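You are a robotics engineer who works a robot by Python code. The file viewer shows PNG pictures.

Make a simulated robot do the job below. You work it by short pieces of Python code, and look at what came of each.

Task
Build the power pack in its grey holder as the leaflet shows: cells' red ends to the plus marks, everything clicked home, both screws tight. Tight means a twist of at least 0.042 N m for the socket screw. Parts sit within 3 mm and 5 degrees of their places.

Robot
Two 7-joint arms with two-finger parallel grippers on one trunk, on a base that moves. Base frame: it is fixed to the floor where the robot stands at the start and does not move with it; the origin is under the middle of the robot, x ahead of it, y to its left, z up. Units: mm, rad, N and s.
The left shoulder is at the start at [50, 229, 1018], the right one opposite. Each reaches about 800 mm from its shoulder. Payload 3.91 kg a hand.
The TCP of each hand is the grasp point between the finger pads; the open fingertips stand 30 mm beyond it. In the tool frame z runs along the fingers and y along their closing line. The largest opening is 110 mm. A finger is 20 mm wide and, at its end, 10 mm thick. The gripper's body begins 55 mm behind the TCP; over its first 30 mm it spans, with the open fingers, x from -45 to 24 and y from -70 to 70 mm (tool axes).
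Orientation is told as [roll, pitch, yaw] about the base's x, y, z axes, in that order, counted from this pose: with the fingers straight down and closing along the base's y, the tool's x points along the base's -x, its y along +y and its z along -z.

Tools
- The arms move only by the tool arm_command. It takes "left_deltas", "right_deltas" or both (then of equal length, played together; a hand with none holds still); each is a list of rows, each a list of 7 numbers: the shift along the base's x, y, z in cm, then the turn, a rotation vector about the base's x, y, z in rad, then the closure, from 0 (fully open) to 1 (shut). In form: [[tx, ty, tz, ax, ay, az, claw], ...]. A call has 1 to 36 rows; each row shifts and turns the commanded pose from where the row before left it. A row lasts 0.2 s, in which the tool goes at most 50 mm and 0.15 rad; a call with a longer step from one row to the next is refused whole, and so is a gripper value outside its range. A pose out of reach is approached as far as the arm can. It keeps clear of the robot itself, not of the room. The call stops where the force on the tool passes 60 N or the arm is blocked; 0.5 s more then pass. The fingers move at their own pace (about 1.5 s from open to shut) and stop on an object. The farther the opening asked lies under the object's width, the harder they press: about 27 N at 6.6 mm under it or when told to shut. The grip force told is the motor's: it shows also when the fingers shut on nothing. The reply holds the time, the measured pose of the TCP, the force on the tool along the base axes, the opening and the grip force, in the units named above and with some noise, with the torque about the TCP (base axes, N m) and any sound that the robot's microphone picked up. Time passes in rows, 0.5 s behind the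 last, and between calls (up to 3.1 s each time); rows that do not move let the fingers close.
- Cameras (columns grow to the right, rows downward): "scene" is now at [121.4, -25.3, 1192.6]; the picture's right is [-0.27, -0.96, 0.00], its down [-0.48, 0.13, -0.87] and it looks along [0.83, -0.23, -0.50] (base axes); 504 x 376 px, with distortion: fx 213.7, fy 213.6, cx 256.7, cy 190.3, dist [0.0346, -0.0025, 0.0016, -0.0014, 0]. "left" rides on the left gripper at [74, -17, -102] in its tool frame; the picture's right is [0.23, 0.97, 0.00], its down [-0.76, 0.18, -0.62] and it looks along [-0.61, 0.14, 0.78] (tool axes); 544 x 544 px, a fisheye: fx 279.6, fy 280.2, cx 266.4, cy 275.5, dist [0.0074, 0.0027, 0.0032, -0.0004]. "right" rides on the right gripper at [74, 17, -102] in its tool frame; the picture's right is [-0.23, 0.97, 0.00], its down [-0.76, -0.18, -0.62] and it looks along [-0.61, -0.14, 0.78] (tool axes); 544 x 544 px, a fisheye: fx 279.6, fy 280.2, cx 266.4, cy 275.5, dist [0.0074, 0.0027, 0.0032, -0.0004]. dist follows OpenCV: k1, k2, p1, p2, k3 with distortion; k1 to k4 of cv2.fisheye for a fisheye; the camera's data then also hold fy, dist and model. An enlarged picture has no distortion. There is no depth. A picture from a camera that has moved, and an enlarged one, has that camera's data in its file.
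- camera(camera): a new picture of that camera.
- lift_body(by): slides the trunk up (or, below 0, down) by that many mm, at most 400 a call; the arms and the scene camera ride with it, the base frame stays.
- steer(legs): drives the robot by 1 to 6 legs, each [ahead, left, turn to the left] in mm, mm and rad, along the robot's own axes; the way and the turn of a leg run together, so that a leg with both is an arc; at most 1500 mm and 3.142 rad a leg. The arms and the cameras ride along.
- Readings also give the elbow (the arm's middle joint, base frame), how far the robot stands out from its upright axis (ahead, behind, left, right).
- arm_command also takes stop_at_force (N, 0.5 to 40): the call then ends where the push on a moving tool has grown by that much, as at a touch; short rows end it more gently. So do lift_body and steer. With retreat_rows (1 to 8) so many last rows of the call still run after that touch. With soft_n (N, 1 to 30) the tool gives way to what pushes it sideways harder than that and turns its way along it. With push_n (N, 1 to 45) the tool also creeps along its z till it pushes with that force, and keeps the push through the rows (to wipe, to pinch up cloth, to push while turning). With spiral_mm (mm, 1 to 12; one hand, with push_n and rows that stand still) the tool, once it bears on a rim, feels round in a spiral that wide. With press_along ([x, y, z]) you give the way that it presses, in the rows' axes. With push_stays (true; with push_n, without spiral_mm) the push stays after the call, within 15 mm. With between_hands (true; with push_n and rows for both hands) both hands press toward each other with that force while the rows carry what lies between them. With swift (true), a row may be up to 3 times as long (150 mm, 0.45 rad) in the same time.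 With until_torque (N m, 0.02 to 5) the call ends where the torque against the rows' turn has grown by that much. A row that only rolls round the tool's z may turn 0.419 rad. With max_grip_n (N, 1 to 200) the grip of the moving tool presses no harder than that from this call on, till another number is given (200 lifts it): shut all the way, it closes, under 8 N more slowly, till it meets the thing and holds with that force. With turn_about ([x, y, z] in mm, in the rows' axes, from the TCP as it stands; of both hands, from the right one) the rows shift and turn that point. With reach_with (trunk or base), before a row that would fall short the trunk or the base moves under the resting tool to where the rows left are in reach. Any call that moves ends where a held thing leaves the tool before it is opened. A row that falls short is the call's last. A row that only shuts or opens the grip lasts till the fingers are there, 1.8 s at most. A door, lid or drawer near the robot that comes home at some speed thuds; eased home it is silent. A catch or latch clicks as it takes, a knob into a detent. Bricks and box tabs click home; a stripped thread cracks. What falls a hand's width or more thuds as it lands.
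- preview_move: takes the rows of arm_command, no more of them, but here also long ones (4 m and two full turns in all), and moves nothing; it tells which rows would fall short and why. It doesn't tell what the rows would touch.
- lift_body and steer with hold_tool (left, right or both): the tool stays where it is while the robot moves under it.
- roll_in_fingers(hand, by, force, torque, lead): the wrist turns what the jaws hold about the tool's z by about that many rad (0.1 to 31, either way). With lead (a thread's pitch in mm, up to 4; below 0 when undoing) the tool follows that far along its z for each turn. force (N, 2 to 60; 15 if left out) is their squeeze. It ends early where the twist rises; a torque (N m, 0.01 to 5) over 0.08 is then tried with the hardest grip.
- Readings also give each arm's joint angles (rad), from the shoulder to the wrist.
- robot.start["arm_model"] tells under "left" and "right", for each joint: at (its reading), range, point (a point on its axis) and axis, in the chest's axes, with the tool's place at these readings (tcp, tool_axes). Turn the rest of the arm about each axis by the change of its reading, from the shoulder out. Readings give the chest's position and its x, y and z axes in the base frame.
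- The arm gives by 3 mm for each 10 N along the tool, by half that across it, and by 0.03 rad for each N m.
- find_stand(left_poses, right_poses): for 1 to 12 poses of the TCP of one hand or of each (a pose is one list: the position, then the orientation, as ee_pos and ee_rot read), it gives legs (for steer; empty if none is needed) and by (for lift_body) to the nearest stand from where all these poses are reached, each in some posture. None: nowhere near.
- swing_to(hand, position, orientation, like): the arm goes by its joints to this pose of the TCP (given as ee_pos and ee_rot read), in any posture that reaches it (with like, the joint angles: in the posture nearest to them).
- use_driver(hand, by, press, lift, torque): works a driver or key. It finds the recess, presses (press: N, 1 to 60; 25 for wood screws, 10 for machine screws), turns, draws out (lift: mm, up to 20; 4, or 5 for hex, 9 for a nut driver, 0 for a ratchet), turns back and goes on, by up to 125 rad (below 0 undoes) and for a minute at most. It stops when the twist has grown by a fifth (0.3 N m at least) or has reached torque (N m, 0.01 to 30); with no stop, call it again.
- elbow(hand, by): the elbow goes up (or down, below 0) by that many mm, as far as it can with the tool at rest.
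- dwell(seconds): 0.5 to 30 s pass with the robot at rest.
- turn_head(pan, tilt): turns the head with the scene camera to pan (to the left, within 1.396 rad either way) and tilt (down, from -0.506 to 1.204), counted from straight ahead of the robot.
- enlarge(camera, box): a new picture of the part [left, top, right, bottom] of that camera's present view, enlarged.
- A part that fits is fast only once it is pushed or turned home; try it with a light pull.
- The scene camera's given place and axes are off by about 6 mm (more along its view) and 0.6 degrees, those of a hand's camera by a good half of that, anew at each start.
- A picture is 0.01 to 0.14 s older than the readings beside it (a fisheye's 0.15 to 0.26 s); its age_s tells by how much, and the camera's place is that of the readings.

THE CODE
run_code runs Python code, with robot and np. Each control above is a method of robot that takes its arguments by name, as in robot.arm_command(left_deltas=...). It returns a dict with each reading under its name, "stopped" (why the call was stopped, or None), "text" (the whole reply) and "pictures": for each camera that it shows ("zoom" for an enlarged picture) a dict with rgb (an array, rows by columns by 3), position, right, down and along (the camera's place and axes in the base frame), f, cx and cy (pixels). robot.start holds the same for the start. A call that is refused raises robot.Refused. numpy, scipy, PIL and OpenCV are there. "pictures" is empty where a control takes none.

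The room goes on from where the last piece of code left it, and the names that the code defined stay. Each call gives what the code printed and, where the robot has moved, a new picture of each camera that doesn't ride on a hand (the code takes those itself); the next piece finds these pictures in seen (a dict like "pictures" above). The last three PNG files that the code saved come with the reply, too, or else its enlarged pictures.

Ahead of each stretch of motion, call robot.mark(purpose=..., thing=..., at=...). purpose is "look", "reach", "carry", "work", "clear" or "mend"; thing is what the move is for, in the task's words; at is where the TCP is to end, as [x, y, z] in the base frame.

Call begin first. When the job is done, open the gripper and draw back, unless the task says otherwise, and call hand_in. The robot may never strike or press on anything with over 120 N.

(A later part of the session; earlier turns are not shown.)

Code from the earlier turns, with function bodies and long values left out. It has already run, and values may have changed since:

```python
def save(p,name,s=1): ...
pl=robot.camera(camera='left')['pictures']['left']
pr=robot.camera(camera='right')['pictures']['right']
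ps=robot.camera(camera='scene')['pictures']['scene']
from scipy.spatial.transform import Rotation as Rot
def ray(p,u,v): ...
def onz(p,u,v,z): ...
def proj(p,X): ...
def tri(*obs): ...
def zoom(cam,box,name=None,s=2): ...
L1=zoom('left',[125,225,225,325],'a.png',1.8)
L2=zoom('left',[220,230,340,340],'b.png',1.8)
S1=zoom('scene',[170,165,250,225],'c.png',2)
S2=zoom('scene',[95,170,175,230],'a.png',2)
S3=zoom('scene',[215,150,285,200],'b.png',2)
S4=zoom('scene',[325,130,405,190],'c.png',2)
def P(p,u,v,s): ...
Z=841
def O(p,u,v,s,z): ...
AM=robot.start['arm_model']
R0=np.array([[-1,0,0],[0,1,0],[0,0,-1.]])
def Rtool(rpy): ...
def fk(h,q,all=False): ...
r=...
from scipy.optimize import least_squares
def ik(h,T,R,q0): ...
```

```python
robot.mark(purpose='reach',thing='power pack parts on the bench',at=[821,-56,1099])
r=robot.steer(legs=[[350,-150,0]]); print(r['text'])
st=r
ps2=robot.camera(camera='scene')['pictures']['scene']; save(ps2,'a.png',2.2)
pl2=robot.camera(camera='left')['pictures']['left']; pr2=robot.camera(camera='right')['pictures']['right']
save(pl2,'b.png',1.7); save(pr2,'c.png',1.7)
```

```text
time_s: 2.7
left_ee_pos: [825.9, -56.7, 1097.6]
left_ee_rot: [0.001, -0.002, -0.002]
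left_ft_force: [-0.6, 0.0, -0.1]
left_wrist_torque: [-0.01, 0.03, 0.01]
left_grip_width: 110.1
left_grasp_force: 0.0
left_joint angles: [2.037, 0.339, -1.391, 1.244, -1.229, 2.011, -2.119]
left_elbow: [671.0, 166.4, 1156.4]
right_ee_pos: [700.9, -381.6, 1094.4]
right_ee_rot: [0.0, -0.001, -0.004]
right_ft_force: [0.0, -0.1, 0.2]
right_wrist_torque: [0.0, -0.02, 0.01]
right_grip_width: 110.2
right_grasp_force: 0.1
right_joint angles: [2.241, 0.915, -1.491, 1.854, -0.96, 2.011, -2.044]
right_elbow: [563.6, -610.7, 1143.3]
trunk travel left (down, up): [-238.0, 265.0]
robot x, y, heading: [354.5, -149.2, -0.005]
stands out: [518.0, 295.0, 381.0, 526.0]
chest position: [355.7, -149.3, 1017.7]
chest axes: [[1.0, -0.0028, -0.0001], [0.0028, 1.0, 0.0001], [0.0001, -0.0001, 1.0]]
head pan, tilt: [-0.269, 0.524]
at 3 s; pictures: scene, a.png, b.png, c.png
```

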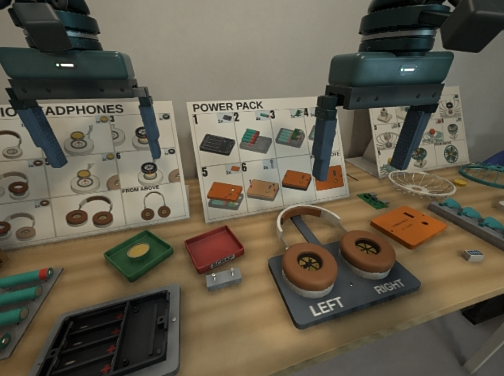

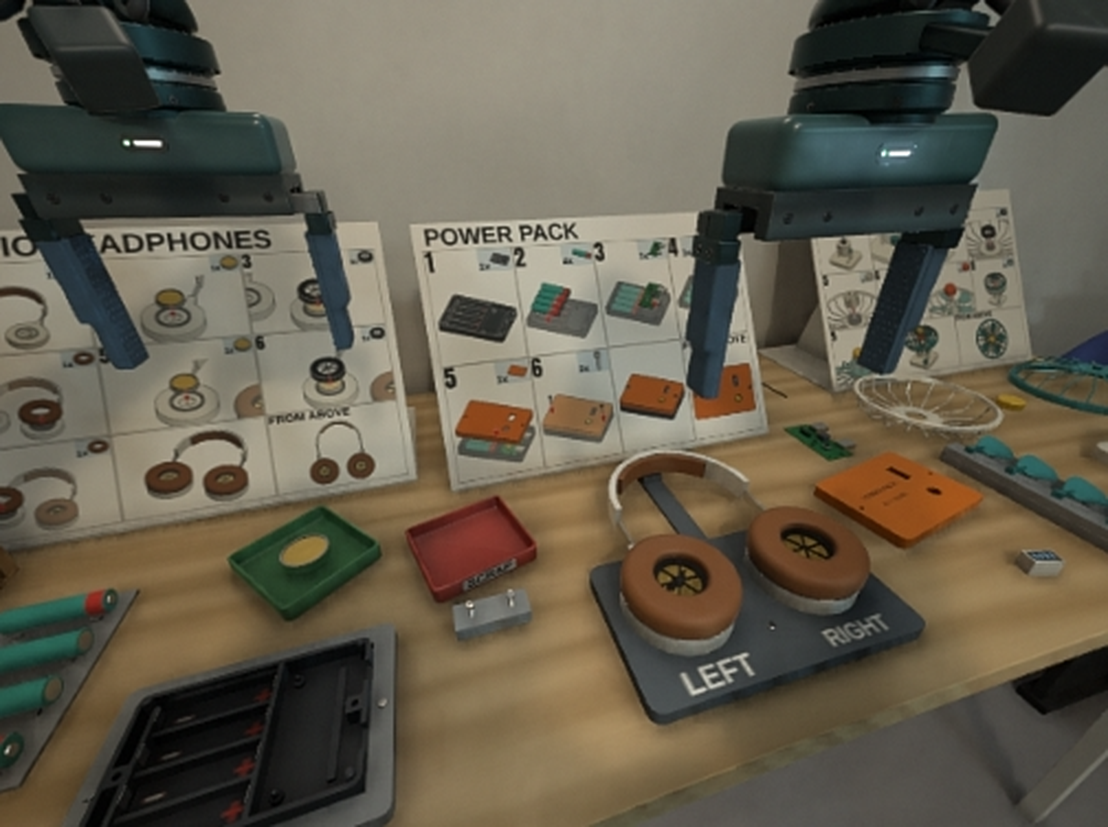

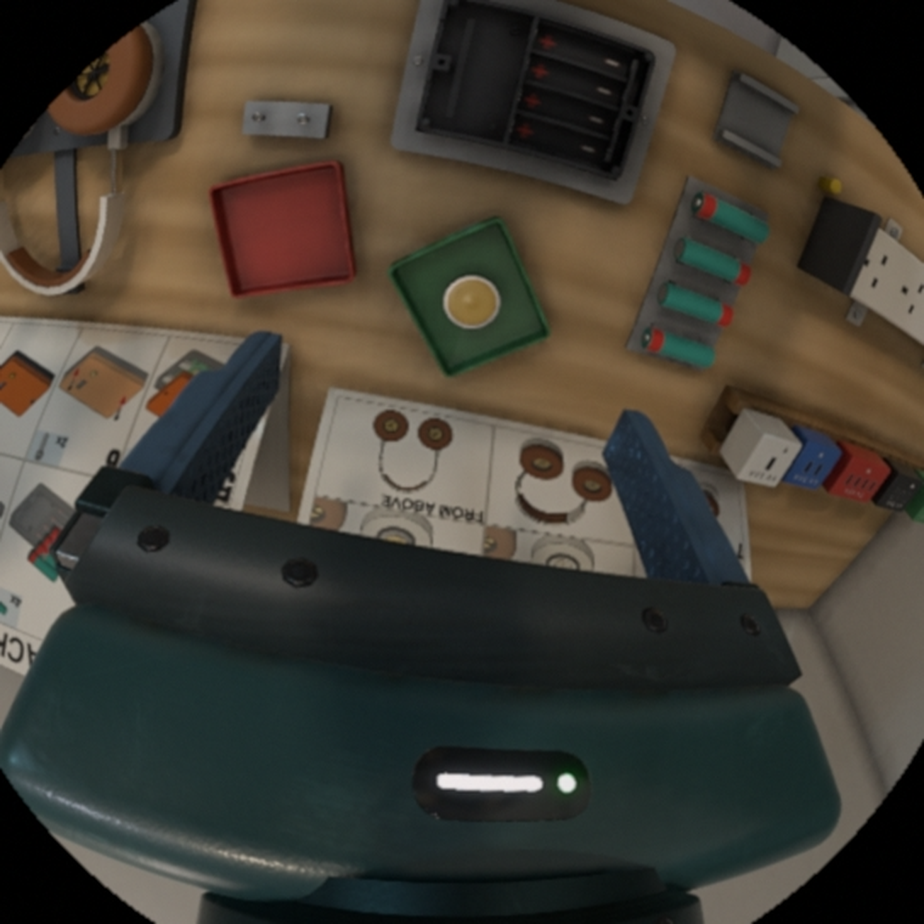

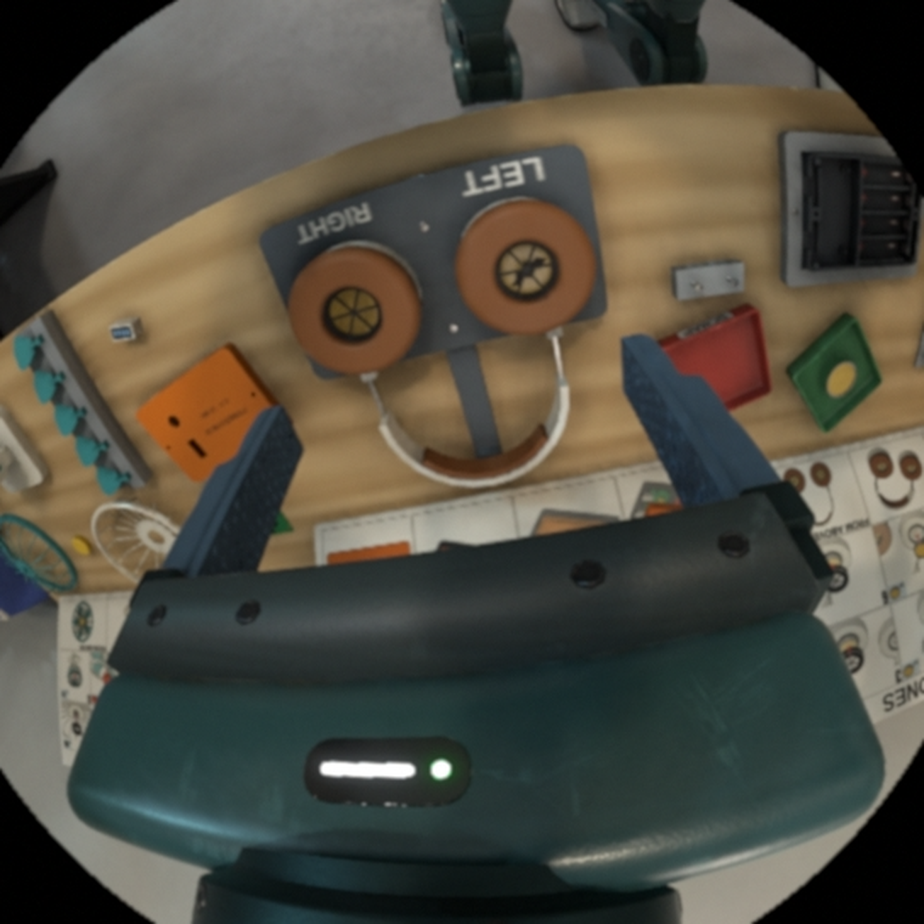

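```python
LAST={}
def cam(c):
    LAST[c]=robot.camera(camera=c)['pictures'][c]; return LAST[c]
def look(c,X,half=45,name=None,s=None,fresh=True):
    p=cam(c) if fresh else LAST[c]
    u,v=proj(p,X)[0];H,W=p['rgb'].shape[:2];hw=half;hh=half*H/W
    u=min(max(u,hw),W-hw);v=min(max(v,hh),H-hh)
    z=zoom(c,[round(u-hw),round(v-hh),round(u+hw),round(v+hh)],name,s or 2); z['cam']=c
    return z
for p in (L1,L2,pl,pl2): p['cam']='left'
for p in (pr,pr2): p['cam']='right'
for p in (S1,S2,S3,S4,ps,ps2): p['cam']='scene'
L3=look('left',[695,-30,860],90,'a.png');R1=look('right',[695,-60,860],50,'b.png');S5=look('scene',[695,-40,860],82,'c.png')
for h,p in (('left',pl2),('right',pr2)):
    R=Rtool(st[h+'_ee_rot']);print(R.T@(p['position']-st[h+'_ee_pos']),R.T@p['along'],R.T@p['right'])
for h,p in (('left',pl),('right',pr)):
    s0=robot.start;R=Rtool(s0[h+'_ee_rot']);print(R.T@(p['position']-s0[h+'_ee_pos']),R.T@p['along'],R.T@p['right'])
for i in range(3):
    rr=robot.camera(camera='left');print(rr['pictures']['left']['position'],rr['pictures']['left']['along'],rr.keys())
print({k:v for k,v in L3.items() if k!='rgb'})
```

```text
[  72.561  -17.143 -102.663] [-0.606  0.139  0.784] [0.225 0.974 0.001]
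[  75.769   17.297 -101.076] [-0.605 -0.141  0.783] [-0.226  0.974  0.001]
[  73.382  -17.473 -100.473] [-0.607  0.142  0.782] [ 0.228  0.974 -0.   ]
[  76.1     16.397 -102.716] [-0.607 -0.142  0.782] [-0.229  0.973 -0.001]
[ 753.1  -73.8 1200.1] [ 0.608  0.138 -0.782] dict_keys(['stopped', 'text', 'taken', 'pictures'])
[ 753.1  -73.8 1200.1] [ 0.608  0.138 -0.782] dict_keys(['stopped', 'text', 'taken', 'pictures'])
[ 753.1  -73.8 1200.1] [ 0.608  0.138 -0.782] dict_keys(['stopped', 'text', 'taken', 'pictures'])
{'position': array([ 753.1,  -73.8, 1200.1]), 'right': array([-0.223,  0.975, -0.001]), 'down': array([0.762, 0.174, 0.623]), 'along': array([ 0.608,  0.138, -0.782]), 'f': 407.9, 'cx': 138.8, 'cy': 689.2, 'age_s': 0.217, 'cam': 'left'}
at 3 s; pictures: a.png, b.png, c.png
```

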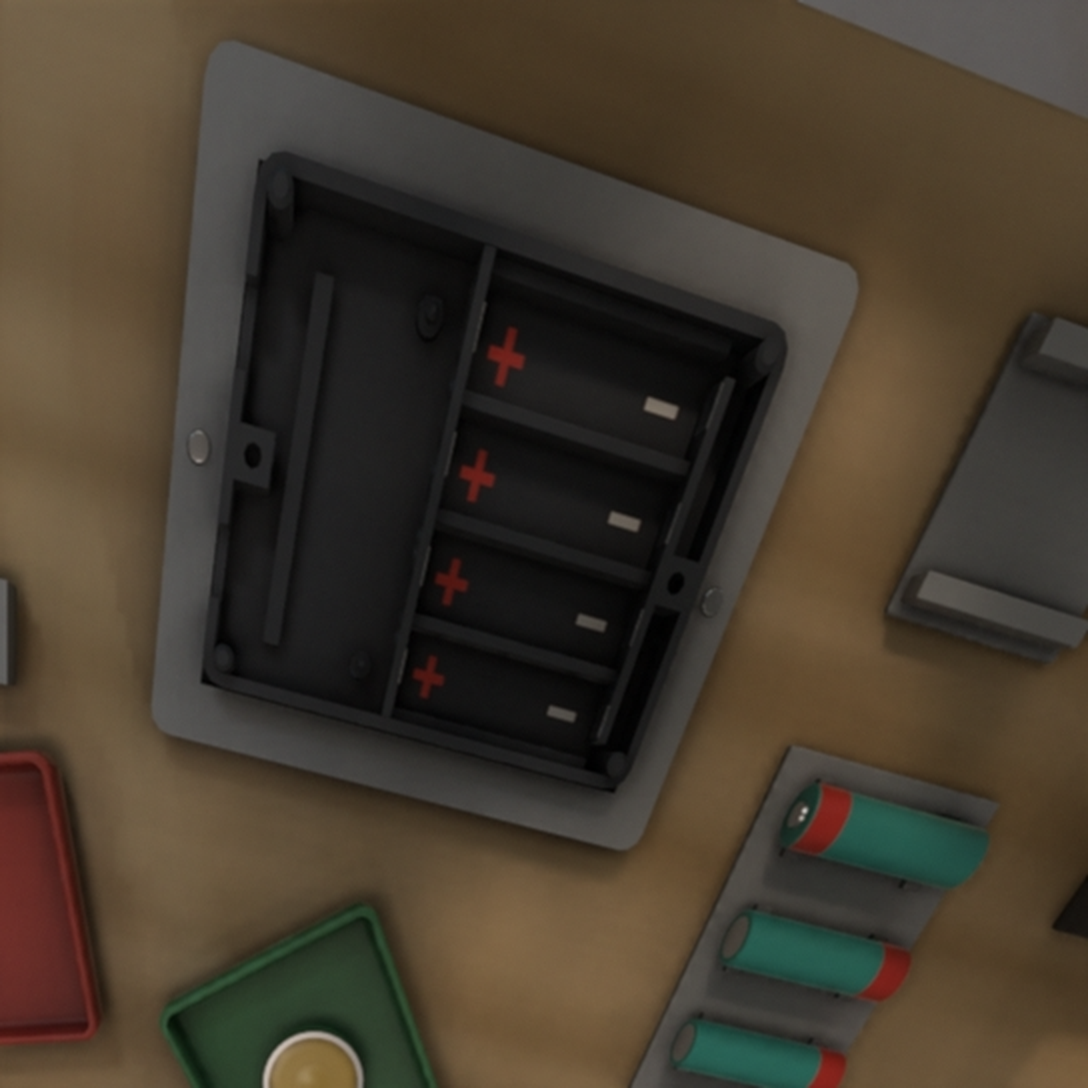

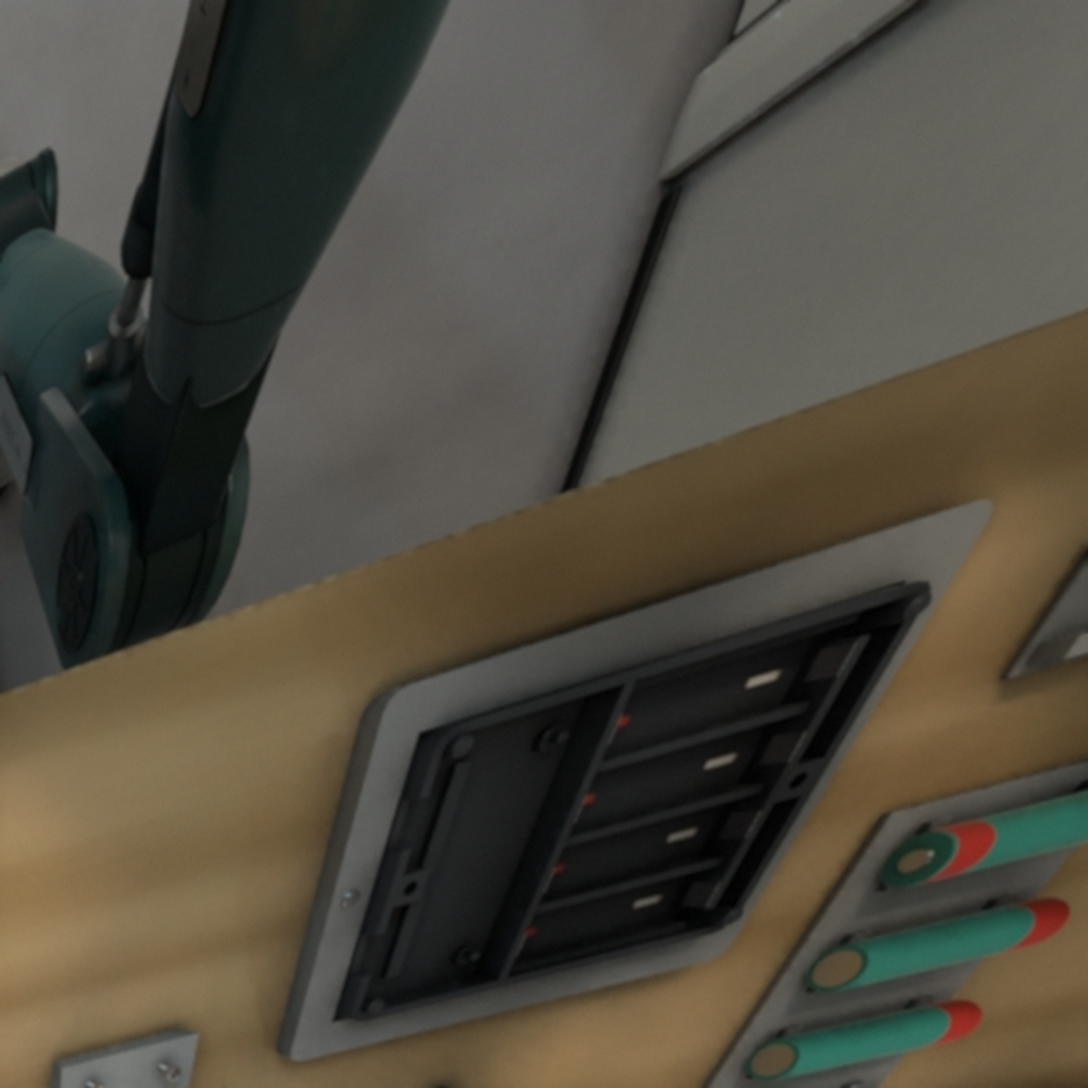

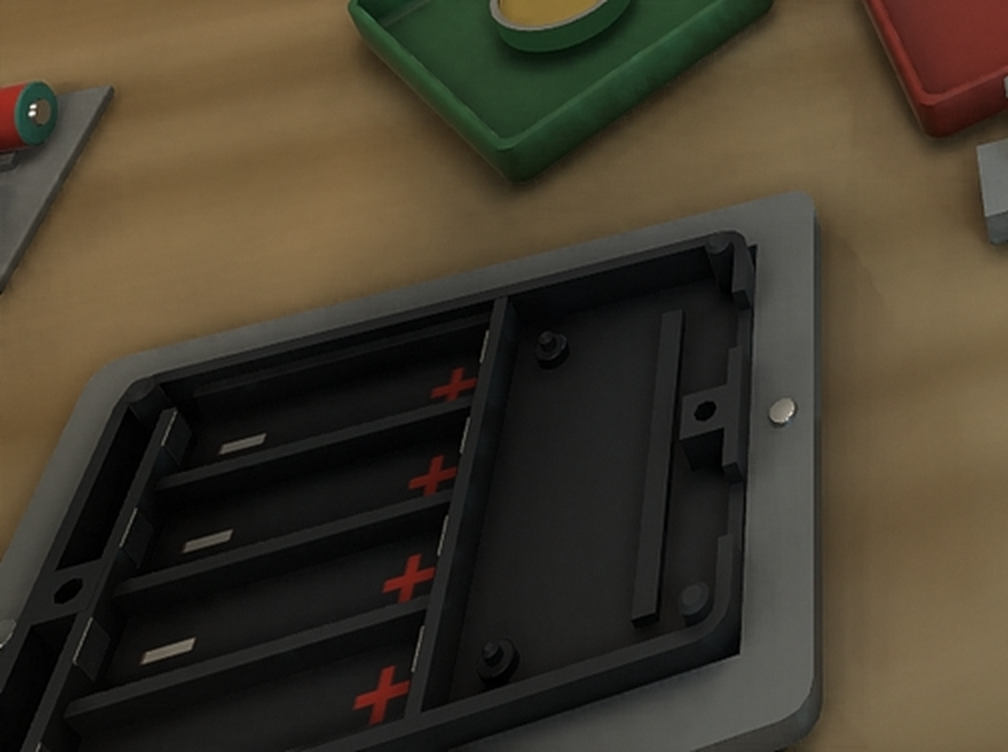

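```python
S6=look('scene',[930,-630,845],42,'a.png');R2=look('right',[730,-640,850],45,'b.png');S7=look('scene',[730,-640,850],70,'c.png')
```

```text
at 3 s; pictures: a.png, b.png, c.png
```

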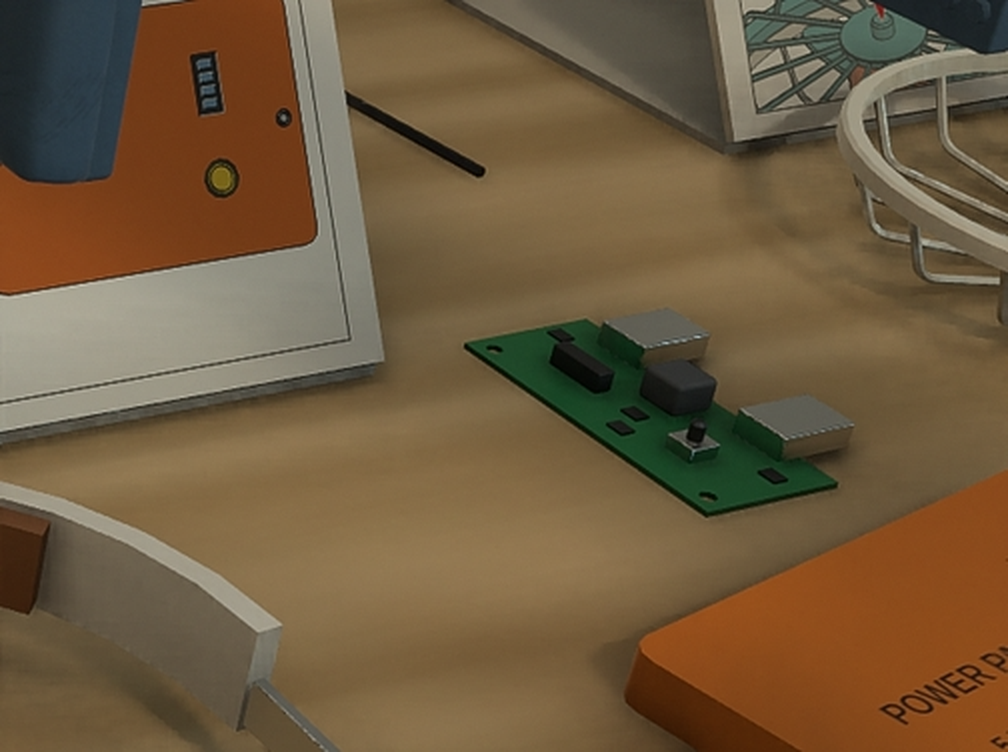

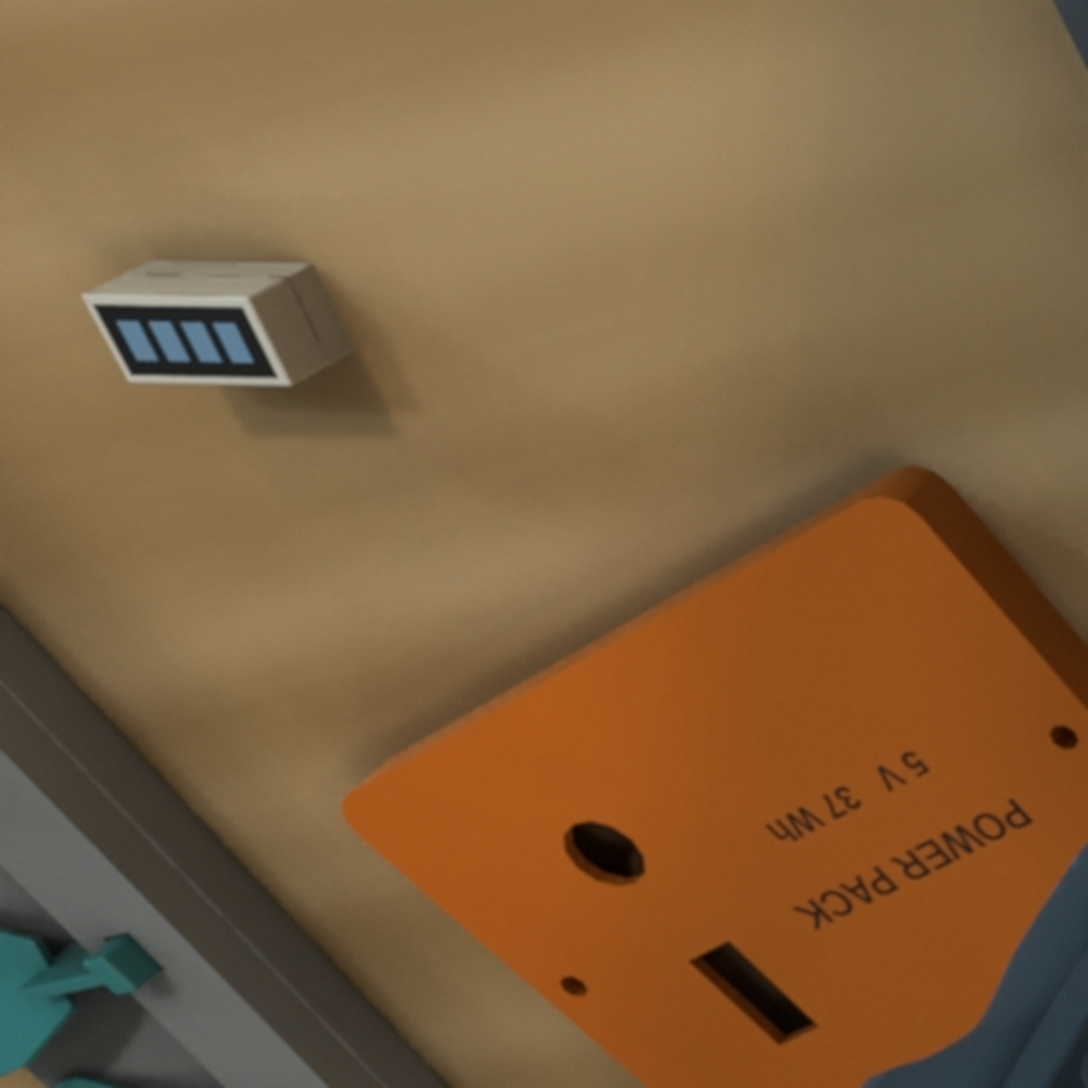

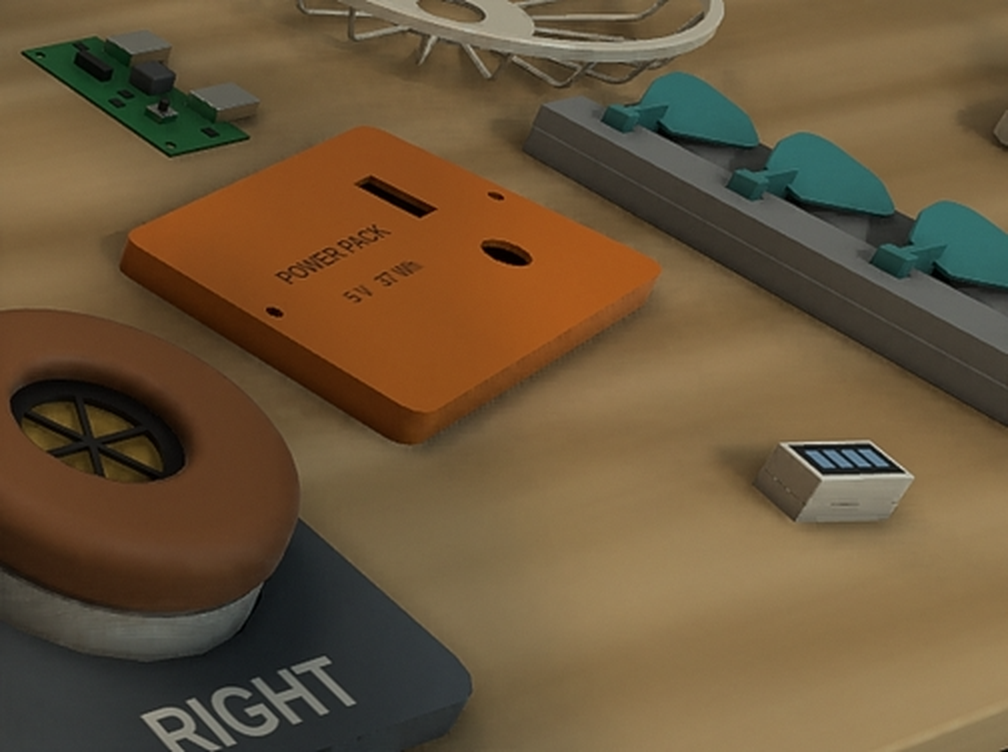

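```python
S8=look('scene',[752,-188,860],42,'a.png');L4=look('left',[752,-188,860],45,'b.png');L5=look('left',[770,150,855],70,'c.png')
```

```text
at 3 s; pictures: a.png, b.png, c.png
```

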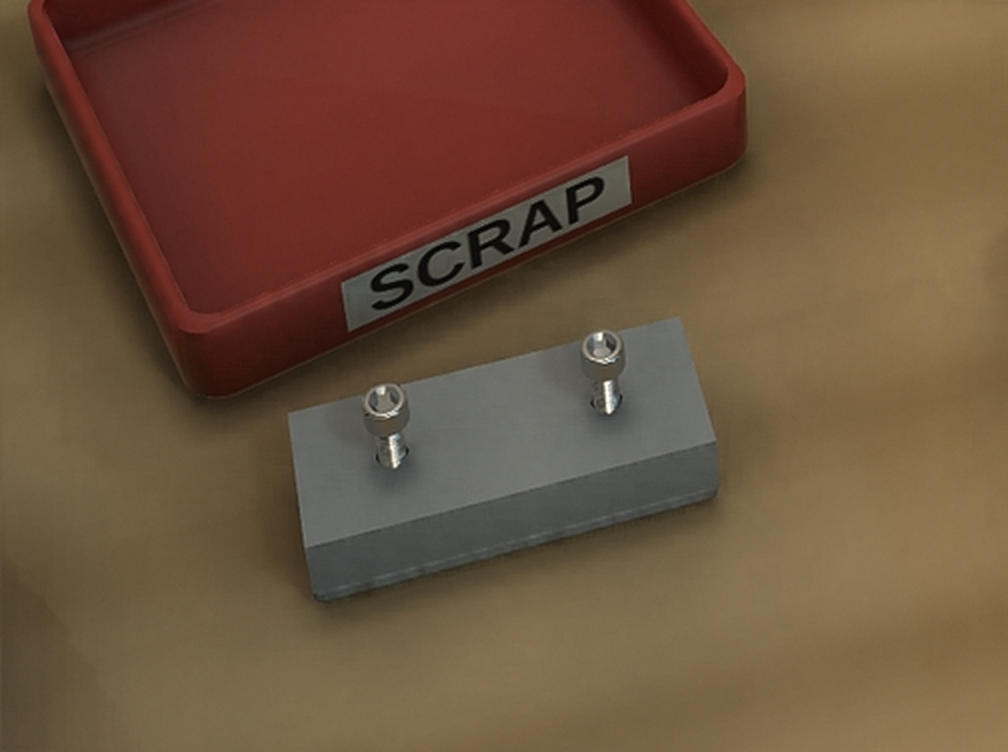

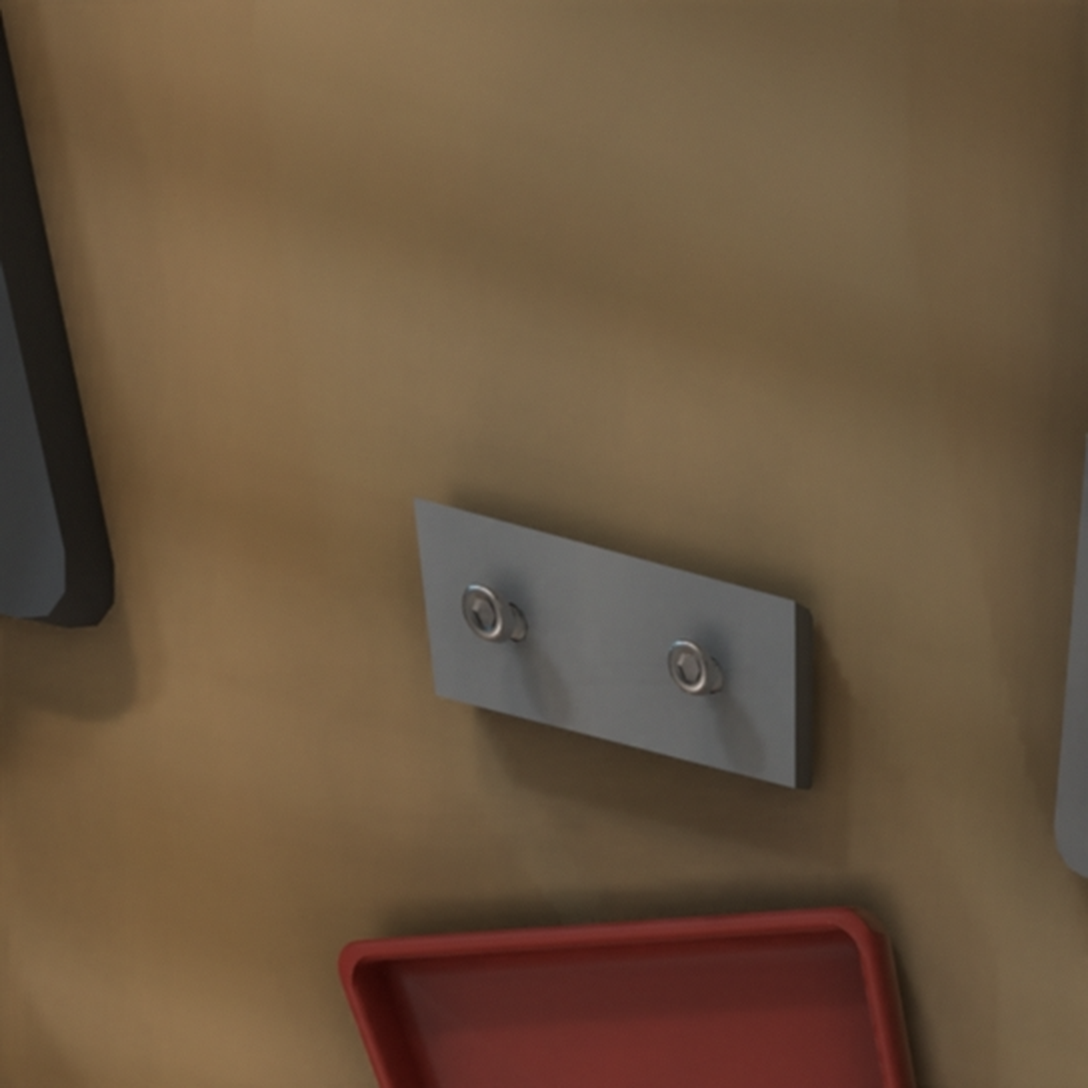

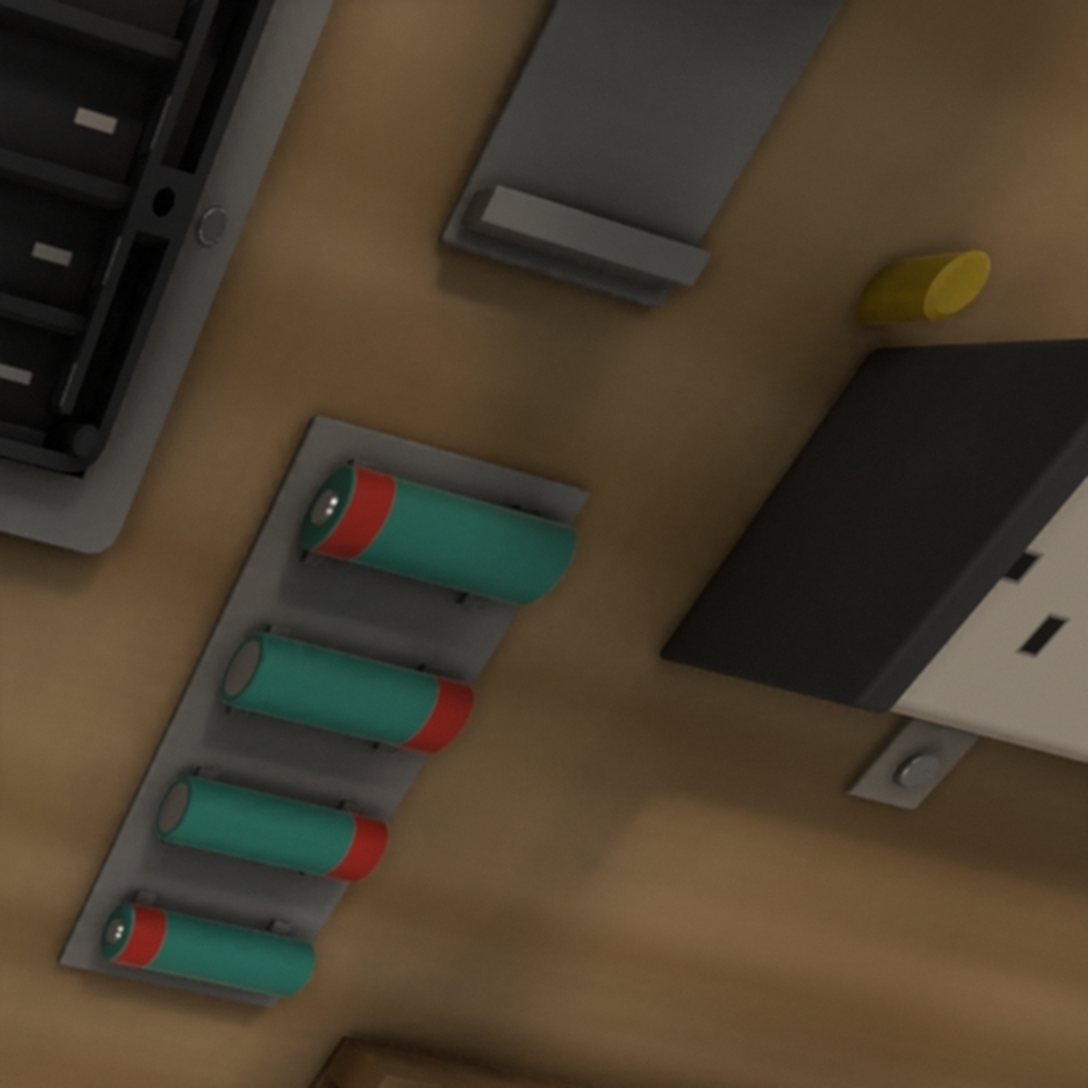

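```python
zoom('scene',[262,98,346,160],'a.png');zoom('scene',[240,148,350,215],'b.png');R3=look('right',[752,-188,860],45,'c.png')
```

```text
at 3 s; pictures: a.png, b.png, c.png
```

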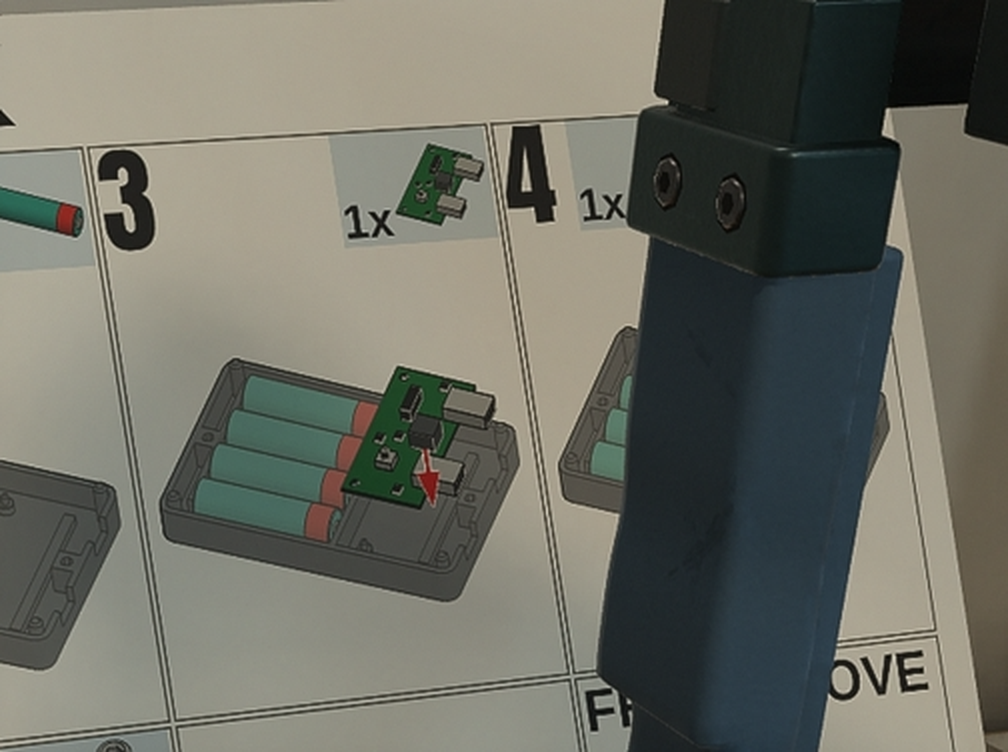

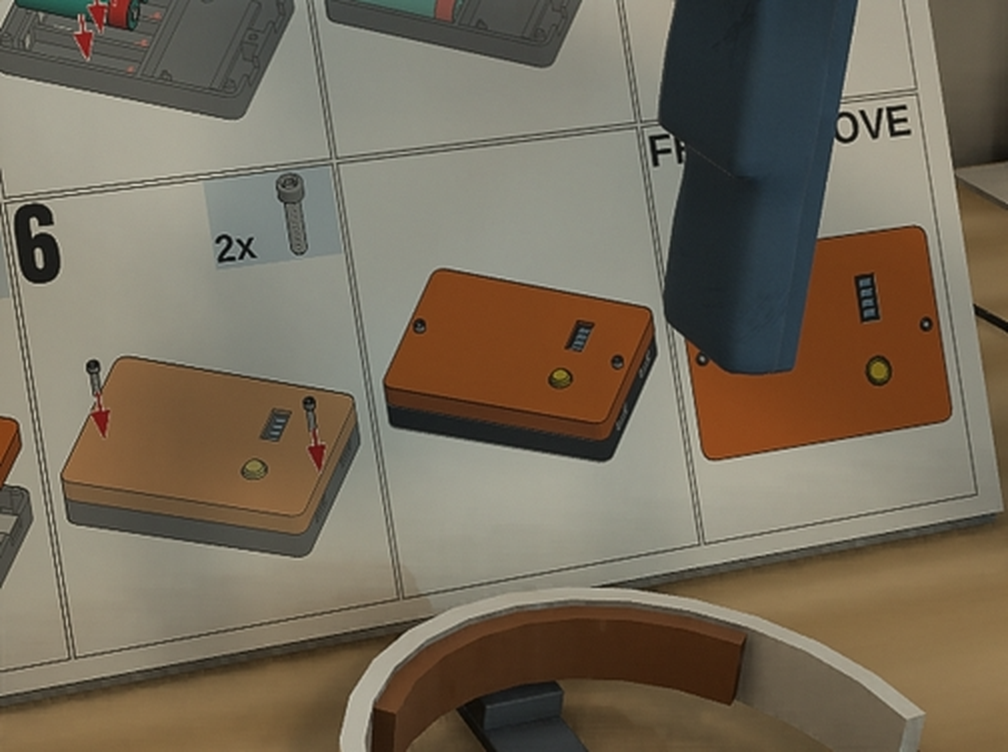

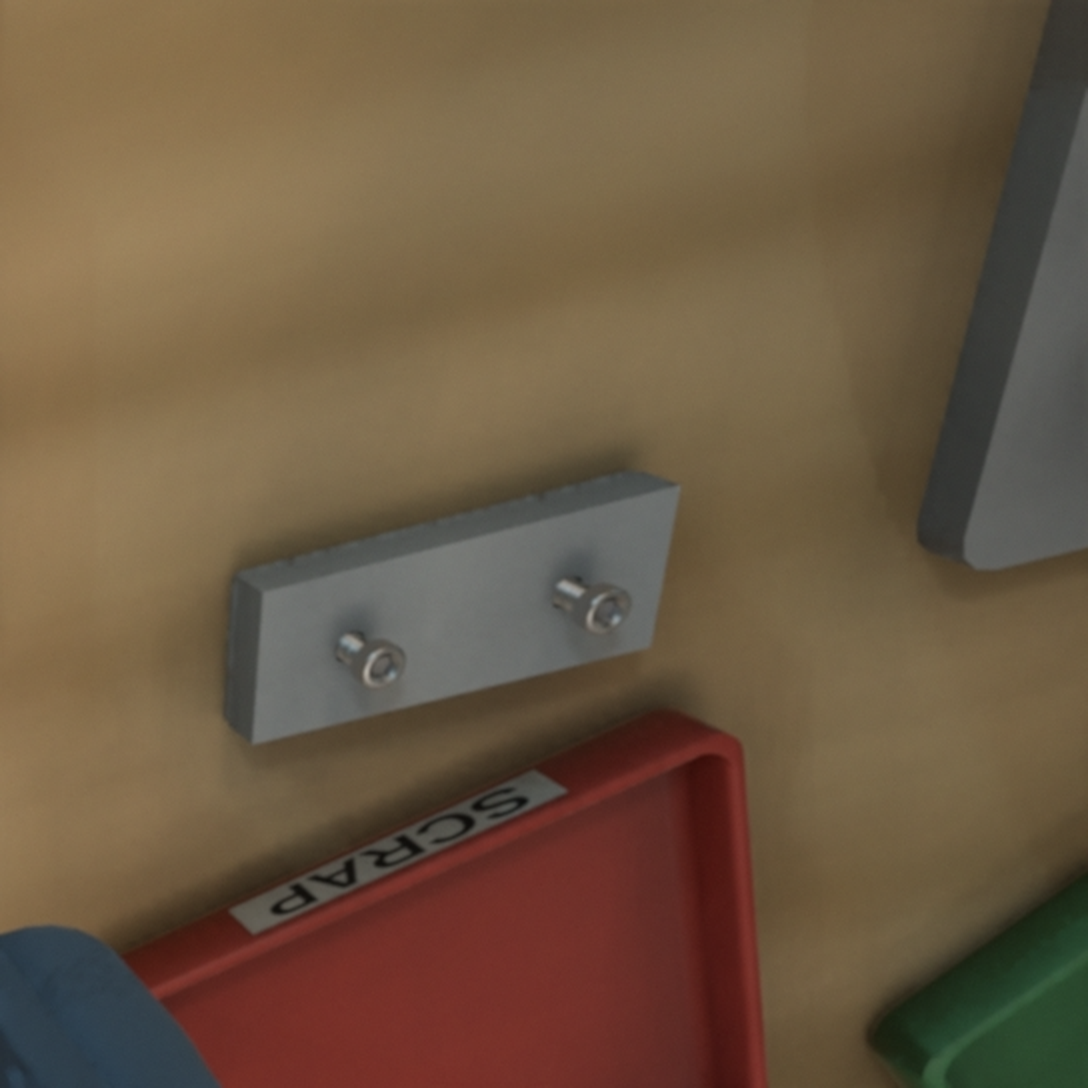

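```python
OBS=[]
def add(p,s,sig=1.0,**kw):
    for k,(u,v) in kw.items(): OBS.append((p,k,(u+.5)/s-.5,(v+.5)/s-.5,sig))
add(L3,2,p1=(506,357),p2=(477,476),p3=(451,581),p4=(428,677),m1=(661,408),m2=(624,521),m3=(591,623),m4=(561,713),holeR=(253,455),holeL=(676,583),rivR=(198,446),rivL=(711,602),e2=(736,937),e3=(684,1044),rackNR=(791,746),pinN=(431,304),pinF=(361,662),postFR=(224,655),postFL=(618,765),postNL=(768,355),postNR=(279,187))
add(R1,2,m1=(763,679),m2=(720,761),m3=(681,835),m4=(647,902),holeR=(411,888),holeL=(798,780),rivR=(350,899),e1=(915,860),e2=(839,968),e3=(773,1059),rackNR=(887,815),postNR=(462,746),postFR=(377,1006))
add(S5,2,p1=(382,696),p2=(409,579),p3=(433,476),p4=(454,385),m2=(168,651),m3=(208,541),m4=(243,444),holeR=(706,410),holeL=(68,590),rivR=(782,409),pinF=(546,337),pinN=(491,649),e4=(40,112),rackFR=(113,86),postFR=(718,243),postNR=(693,596))
add(L1,1.8,p1=(374,315),p2=(379,416),p3=(384,511),m1=(639.5,356),m2=(636,455),m3=(633,548),m4=(630,635),holeL=(714,560),rivL=(810,545),pinF=(254,612),postFL=(706,744))
add(S1,2,holeL=(180,387),holeR=(721,307),rivL=(116,430),rivR=(787,327),pinF=(536,282),pinN=(573,425),postFL=(171,285),postFR=(694,212),postNR=(758,375),postNL=(175,467))
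add(L2,1.8,yel=(750,523),rackNR=(117,556),rackNL=(480,613))
add(S2,2,yel=(160,534),rackNR=(836,377),rackNL=(460,432),rackFR=(872,106),e1=(793,305),e4=(828,100))
add(L5,2,yel=(958,285),rackNR=(317,417),rackNL=(589,492),rackFR=(61,961),e1=(324,507),e2=(242,669),e3=(174,807),e4=(115,934),holeL=(164,201),rivL=(212,226),m2=(96,120),m3=(52,253))
add(S8,2,sA=(383,399),sB=(601,346),bNL=(305,547),bNR=(717,441),bFL=(288,413),bFR=(680,316))
add(L4,2,sA=(686,667),sB=(481,612),bNL=(795,601),bNR=(414,498),bFL=(795,787),bFR=(436,694))
add(R3,2,sA=(608,612),sB=(384,666),bNL=(681,487),bNR=(261,589),bFL=(650,647),bFR=(252,744))
add(S3,2,sA=(493,413),sB=(626,395),bNL=(448,489),bNR=(699,453),bFL=(422,444),bFR=(667,410))
add(R2,2,lidL=(1064,737),lidR=(573,986),lidB=(604,852),g1=(248,296),g2=(82,295),g3=(130,381),g4=(291,386))
add(S7,2,lidL=(274,312),lidR=(496,196),lidB=(506,253),g1=(821,478),g2=(914,477),g3=(871,440),g4=(779,442))
add(S4,2,lidL=(321,440),lidR=(589,367),lidB=(580,403),g1=(804,532),g2=(895,530),g3=(870,510),g4=(779,511),bh1=(264,347),bh2=(139,281),bc1=(263,354),bc2=(120,279),bc3=(354,341))
add(S6,2,bh1=(708,496),bh2=(494,348),bc1=(707,513),bc2=(464,344),bc3=(837,483))
def vkey(p): return (p['cam'],)+tuple(np.round(p['position'],1))+tuple(np.round(p['along'],4))
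def Rc(p):
    M=np.stack([p['right'],p['down'],p['along']],1).astype(float);U,_,V=np.linalg.svd(M);return U@V
CAL={c:np.zeros(6) for c in ('scene','left','right')};VN={};PT={}
def pose_c(p,cal=None,vn=None):
    cal=CAL[p['cam']] if cal is None else cal; vn=VN.get(vkey(p),np.zeros(6)) if vn is None else vn
    R=Rc(p); d=cal+vn
    return p['position']+R@d[:3], R@Rot.from_rotvec(d[3:]).as_matrix()
def C(p):
    o,R=pose_c(p);q=dict(p);q.update(position=o,right=R[:,0],down=R[:,1],along=R[:,2]);return q
def local(p,u,v):
    q=dict(p);q.update(position=np.zeros(3),right=np.eye(3)[0],down=np.eye(3)[1],along=np.eye(3)[2]);return ray(q,u,v)[1]
CONS=[]
def BA(verbose=True):
    views={};names=[]
    for p,k,u,v,s in OBS:
        views.setdefault(vkey(p),p)
        if k not in names: names.append(k)
    vk=list(views);cs=list(CAL)
    names=[k for k in names if len({vkey(o[0]) for o in OBS if o[1]==k})>1]
    ob=[o for o in OBS if o[1] in names]
    for k in names:
        if k not in PT: PT[k]=tri(*[(C(o[0]),o[2],o[3]) for o in ob if o[1]==k])[0]
    D=np.array([local(o[0],o[2],o[3]) for o in ob]);vi=np.array([vk.index(vkey(o[0])) for o in ob]);ni=np.array([names.index(o[1]) for o in ob])
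    W=np.array([o[0]['f']/(0.6*o[4])/(D[i,2] if 'model' not in o[0] else 1) for i,o in enumerate(ob)])
    RV=np.array([Rc(views[k]) for k in vk]);OV=np.array([views[k]['position'] for k in vk]);ci=np.array([cs.index(k[0]) for k in vk])
    sc=np.array([[6,6,9,.0105,.0105,.0105],[3.5,3.5,5,.006,.006,.006],[3.5,3.5,5,.006,.006,.006]]);sv=np.array([.6,.6,.6,.0015,.0015,.0015])
    nv=len(vk)
    def f(x):
        cal=x[:18].reshape(3,6);vn=x[18:18+6*nv].reshape(nv,6);X=x[18+6*nv:].reshape(-1,3)
        d=(cal*sc)[ci]+vn*sv;o=OV+np.einsum('nij,nj->ni',RV,d[:,:3]);R=RV@Rot.from_rotvec(d[:,3:]).as_matrix()
        c=np.einsum('nji,nj->ni',R[vi],X[ni]-o[vi]);c/=np.linalg.norm(c,axis=1)[:,None]
        Xd=dict(zip(names,X));ex=[np.ravel(g(Xd)) for g in CONS]
        return np.concatenate([((c-D)*W[:,None]).ravel(),x[:18+6*nv]]+ex)
    x0=np.concatenate([(np.array([CAL[c] for c in cs])/sc).ravel(),np.array([VN.get(k,np.zeros(6))/sv for k in vk]).ravel(),np.array([PT[k] for k in names]).ravel()])
    s=least_squares(f,x0,loss='soft_l1',f_scale=2.5,max_nfev=40);x=s.x
    for i,c in enumerate(cs): CAL[c]=x[6*i:6*i+6]*sc[i]
    for i,k in enumerate(vk): VN[k]=x[18+6*i:24+6*i]*sv
    for i,k in enumerate(names): PT[k]=x[18+6*nv+3*i:][:3].copy()
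    e=np.linalg.norm(s.fun[:3*len(ob)].reshape(-1,3),axis=1)
    print('rms',e.std().round(2),e.mean().round(2),'worst',[(ob[i][1],ob[i][0]['cam'],int(vi[i]),e[i].round(1)) for i in np.argsort(-e)[:4]])
    for c in cs: print(c,CAL[c][:3].round(2),np.degrees(CAL[c][3:]).round(2))
    if verbose:
        for k in vk: print(k[:4],VN[k][:3].round(2),np.degrees(VN[k][3:]).round(2))
        for k in names: print(k,PT[k].round(1))
BA()
```

```text
rms 0.37 0.58 worst [('p1', 'scene', 2, np.float64(1.7)), ('bNR', 'right', 1, np.float64(1.7)), ('pinN', 'scene', 4, np.float64(1.5)), ('rivR', 'scene', 2, np.float64(1.4))]
scene [ 4.35  1.38 10.27] [ 0.44 -0.26  0.68]
left [ 1.05 -0.5  -1.72] [-0.02  0.09 -0.1 ]
right [ 0.93  0.76 -0.77] [ 0.1  -0.16 -0.19]
('left', np.float64(753.1), np.float64(-73.8), np.float64(1200.1)) [-0.05 -0.01 -0.13] [ 0.02  0.03 -0.06]
('right', np.float64(625.1), np.float64(-364.0), np.float64(1195.4)) [ 0.03  0.02 -0.01] [ 0.01 -0.01 -0.01]
('scene', np.float64(476.1), np.float64(-173.8), np.float64(1192.6)) [0.06 0.12 0.13] [-0.    0.02  0.04]
('left', np.float64(397.9), np.float64(76.2), np.float64(1199.3)) [ 0.08 -0.01  0.11] [-0.02 -0.03  0.05]
('scene', np.float64(121.4), np.float64(-25.3), np.float64(1192.6)) [-0.02 -0.11 -0.09] [ 0.01 -0.03 -0.02]
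p1 [661.4 -31.3 858.7]
p2 [683.6 -30.7 858.9]
p3 [705.8 -30.2 859.1]
p4 [728.  -29.7 859.4]
m1 [660.1  13.8 858.8]
m2 [682.3  14.4 858.9]
m3 [704.5  14.9 859. ]
m4 [726.7  15.4 859.1]
holeR [696.2 -93.3 870.8]
holeL [692.8  31.7 871.7]
rivR [ 696.7 -108.9  862.6]
rivL [692.7  47.3 863. ]
e2 [771.7 104.1 865.4]
e3 [810.  106.1 864.1]
rackNR [716.9  95.6 854.5]
pinN [659.7 -54.  866.1]
pinF [729.9 -51.9 866.3]
postFR [738.3 -93.3 875.4]
postFL [735.5  33.9 876. ]
postNL [650.6  31.4 875.9]
postNR [653.8 -95.7 875.2]
e1 [733.8 103.6 865.8]
e4 [849.5 107.4 865.4]
rackFR [865.7  99.6 855.1]
yel [664.2 216.6 870.5]
rackNL [714.6 174.7 855.5]
sA [ 748.5 -173.6  875. ]
sB [ 749.1 -205.6  874.8]
bNL [ 736.1 -159.7  863.5]
bNR [ 737.5 -219.9  862.8]
bFL [ 760.  -159.1  863.3]
bFR [ 761.5 -219.2  863. ]
lidL [ 767.3 -572.9  861.6]
lidR [ 795.7 -694.2  860.7]
lidB [ 770.  -668.6  861.1]
g1 [ 667.8 -656.1  863.9]
g2 [ 661.8 -681.5  863.4]
g3 [ 674.8 -684.9  863.4]
g4 [ 681.3 -660.1  863.6]
bh1 [ 866.  -625.2  849.8]
bh2 [ 935.9 -622.1  850.1]
bc1 [ 861.1 -620.9  849.4]
bc2 [ 940.2 -616.8  849.8]
bc3 [ 862.3 -657.9  849.5]
at 3 s; pictures: none, as the robot has not moved
```

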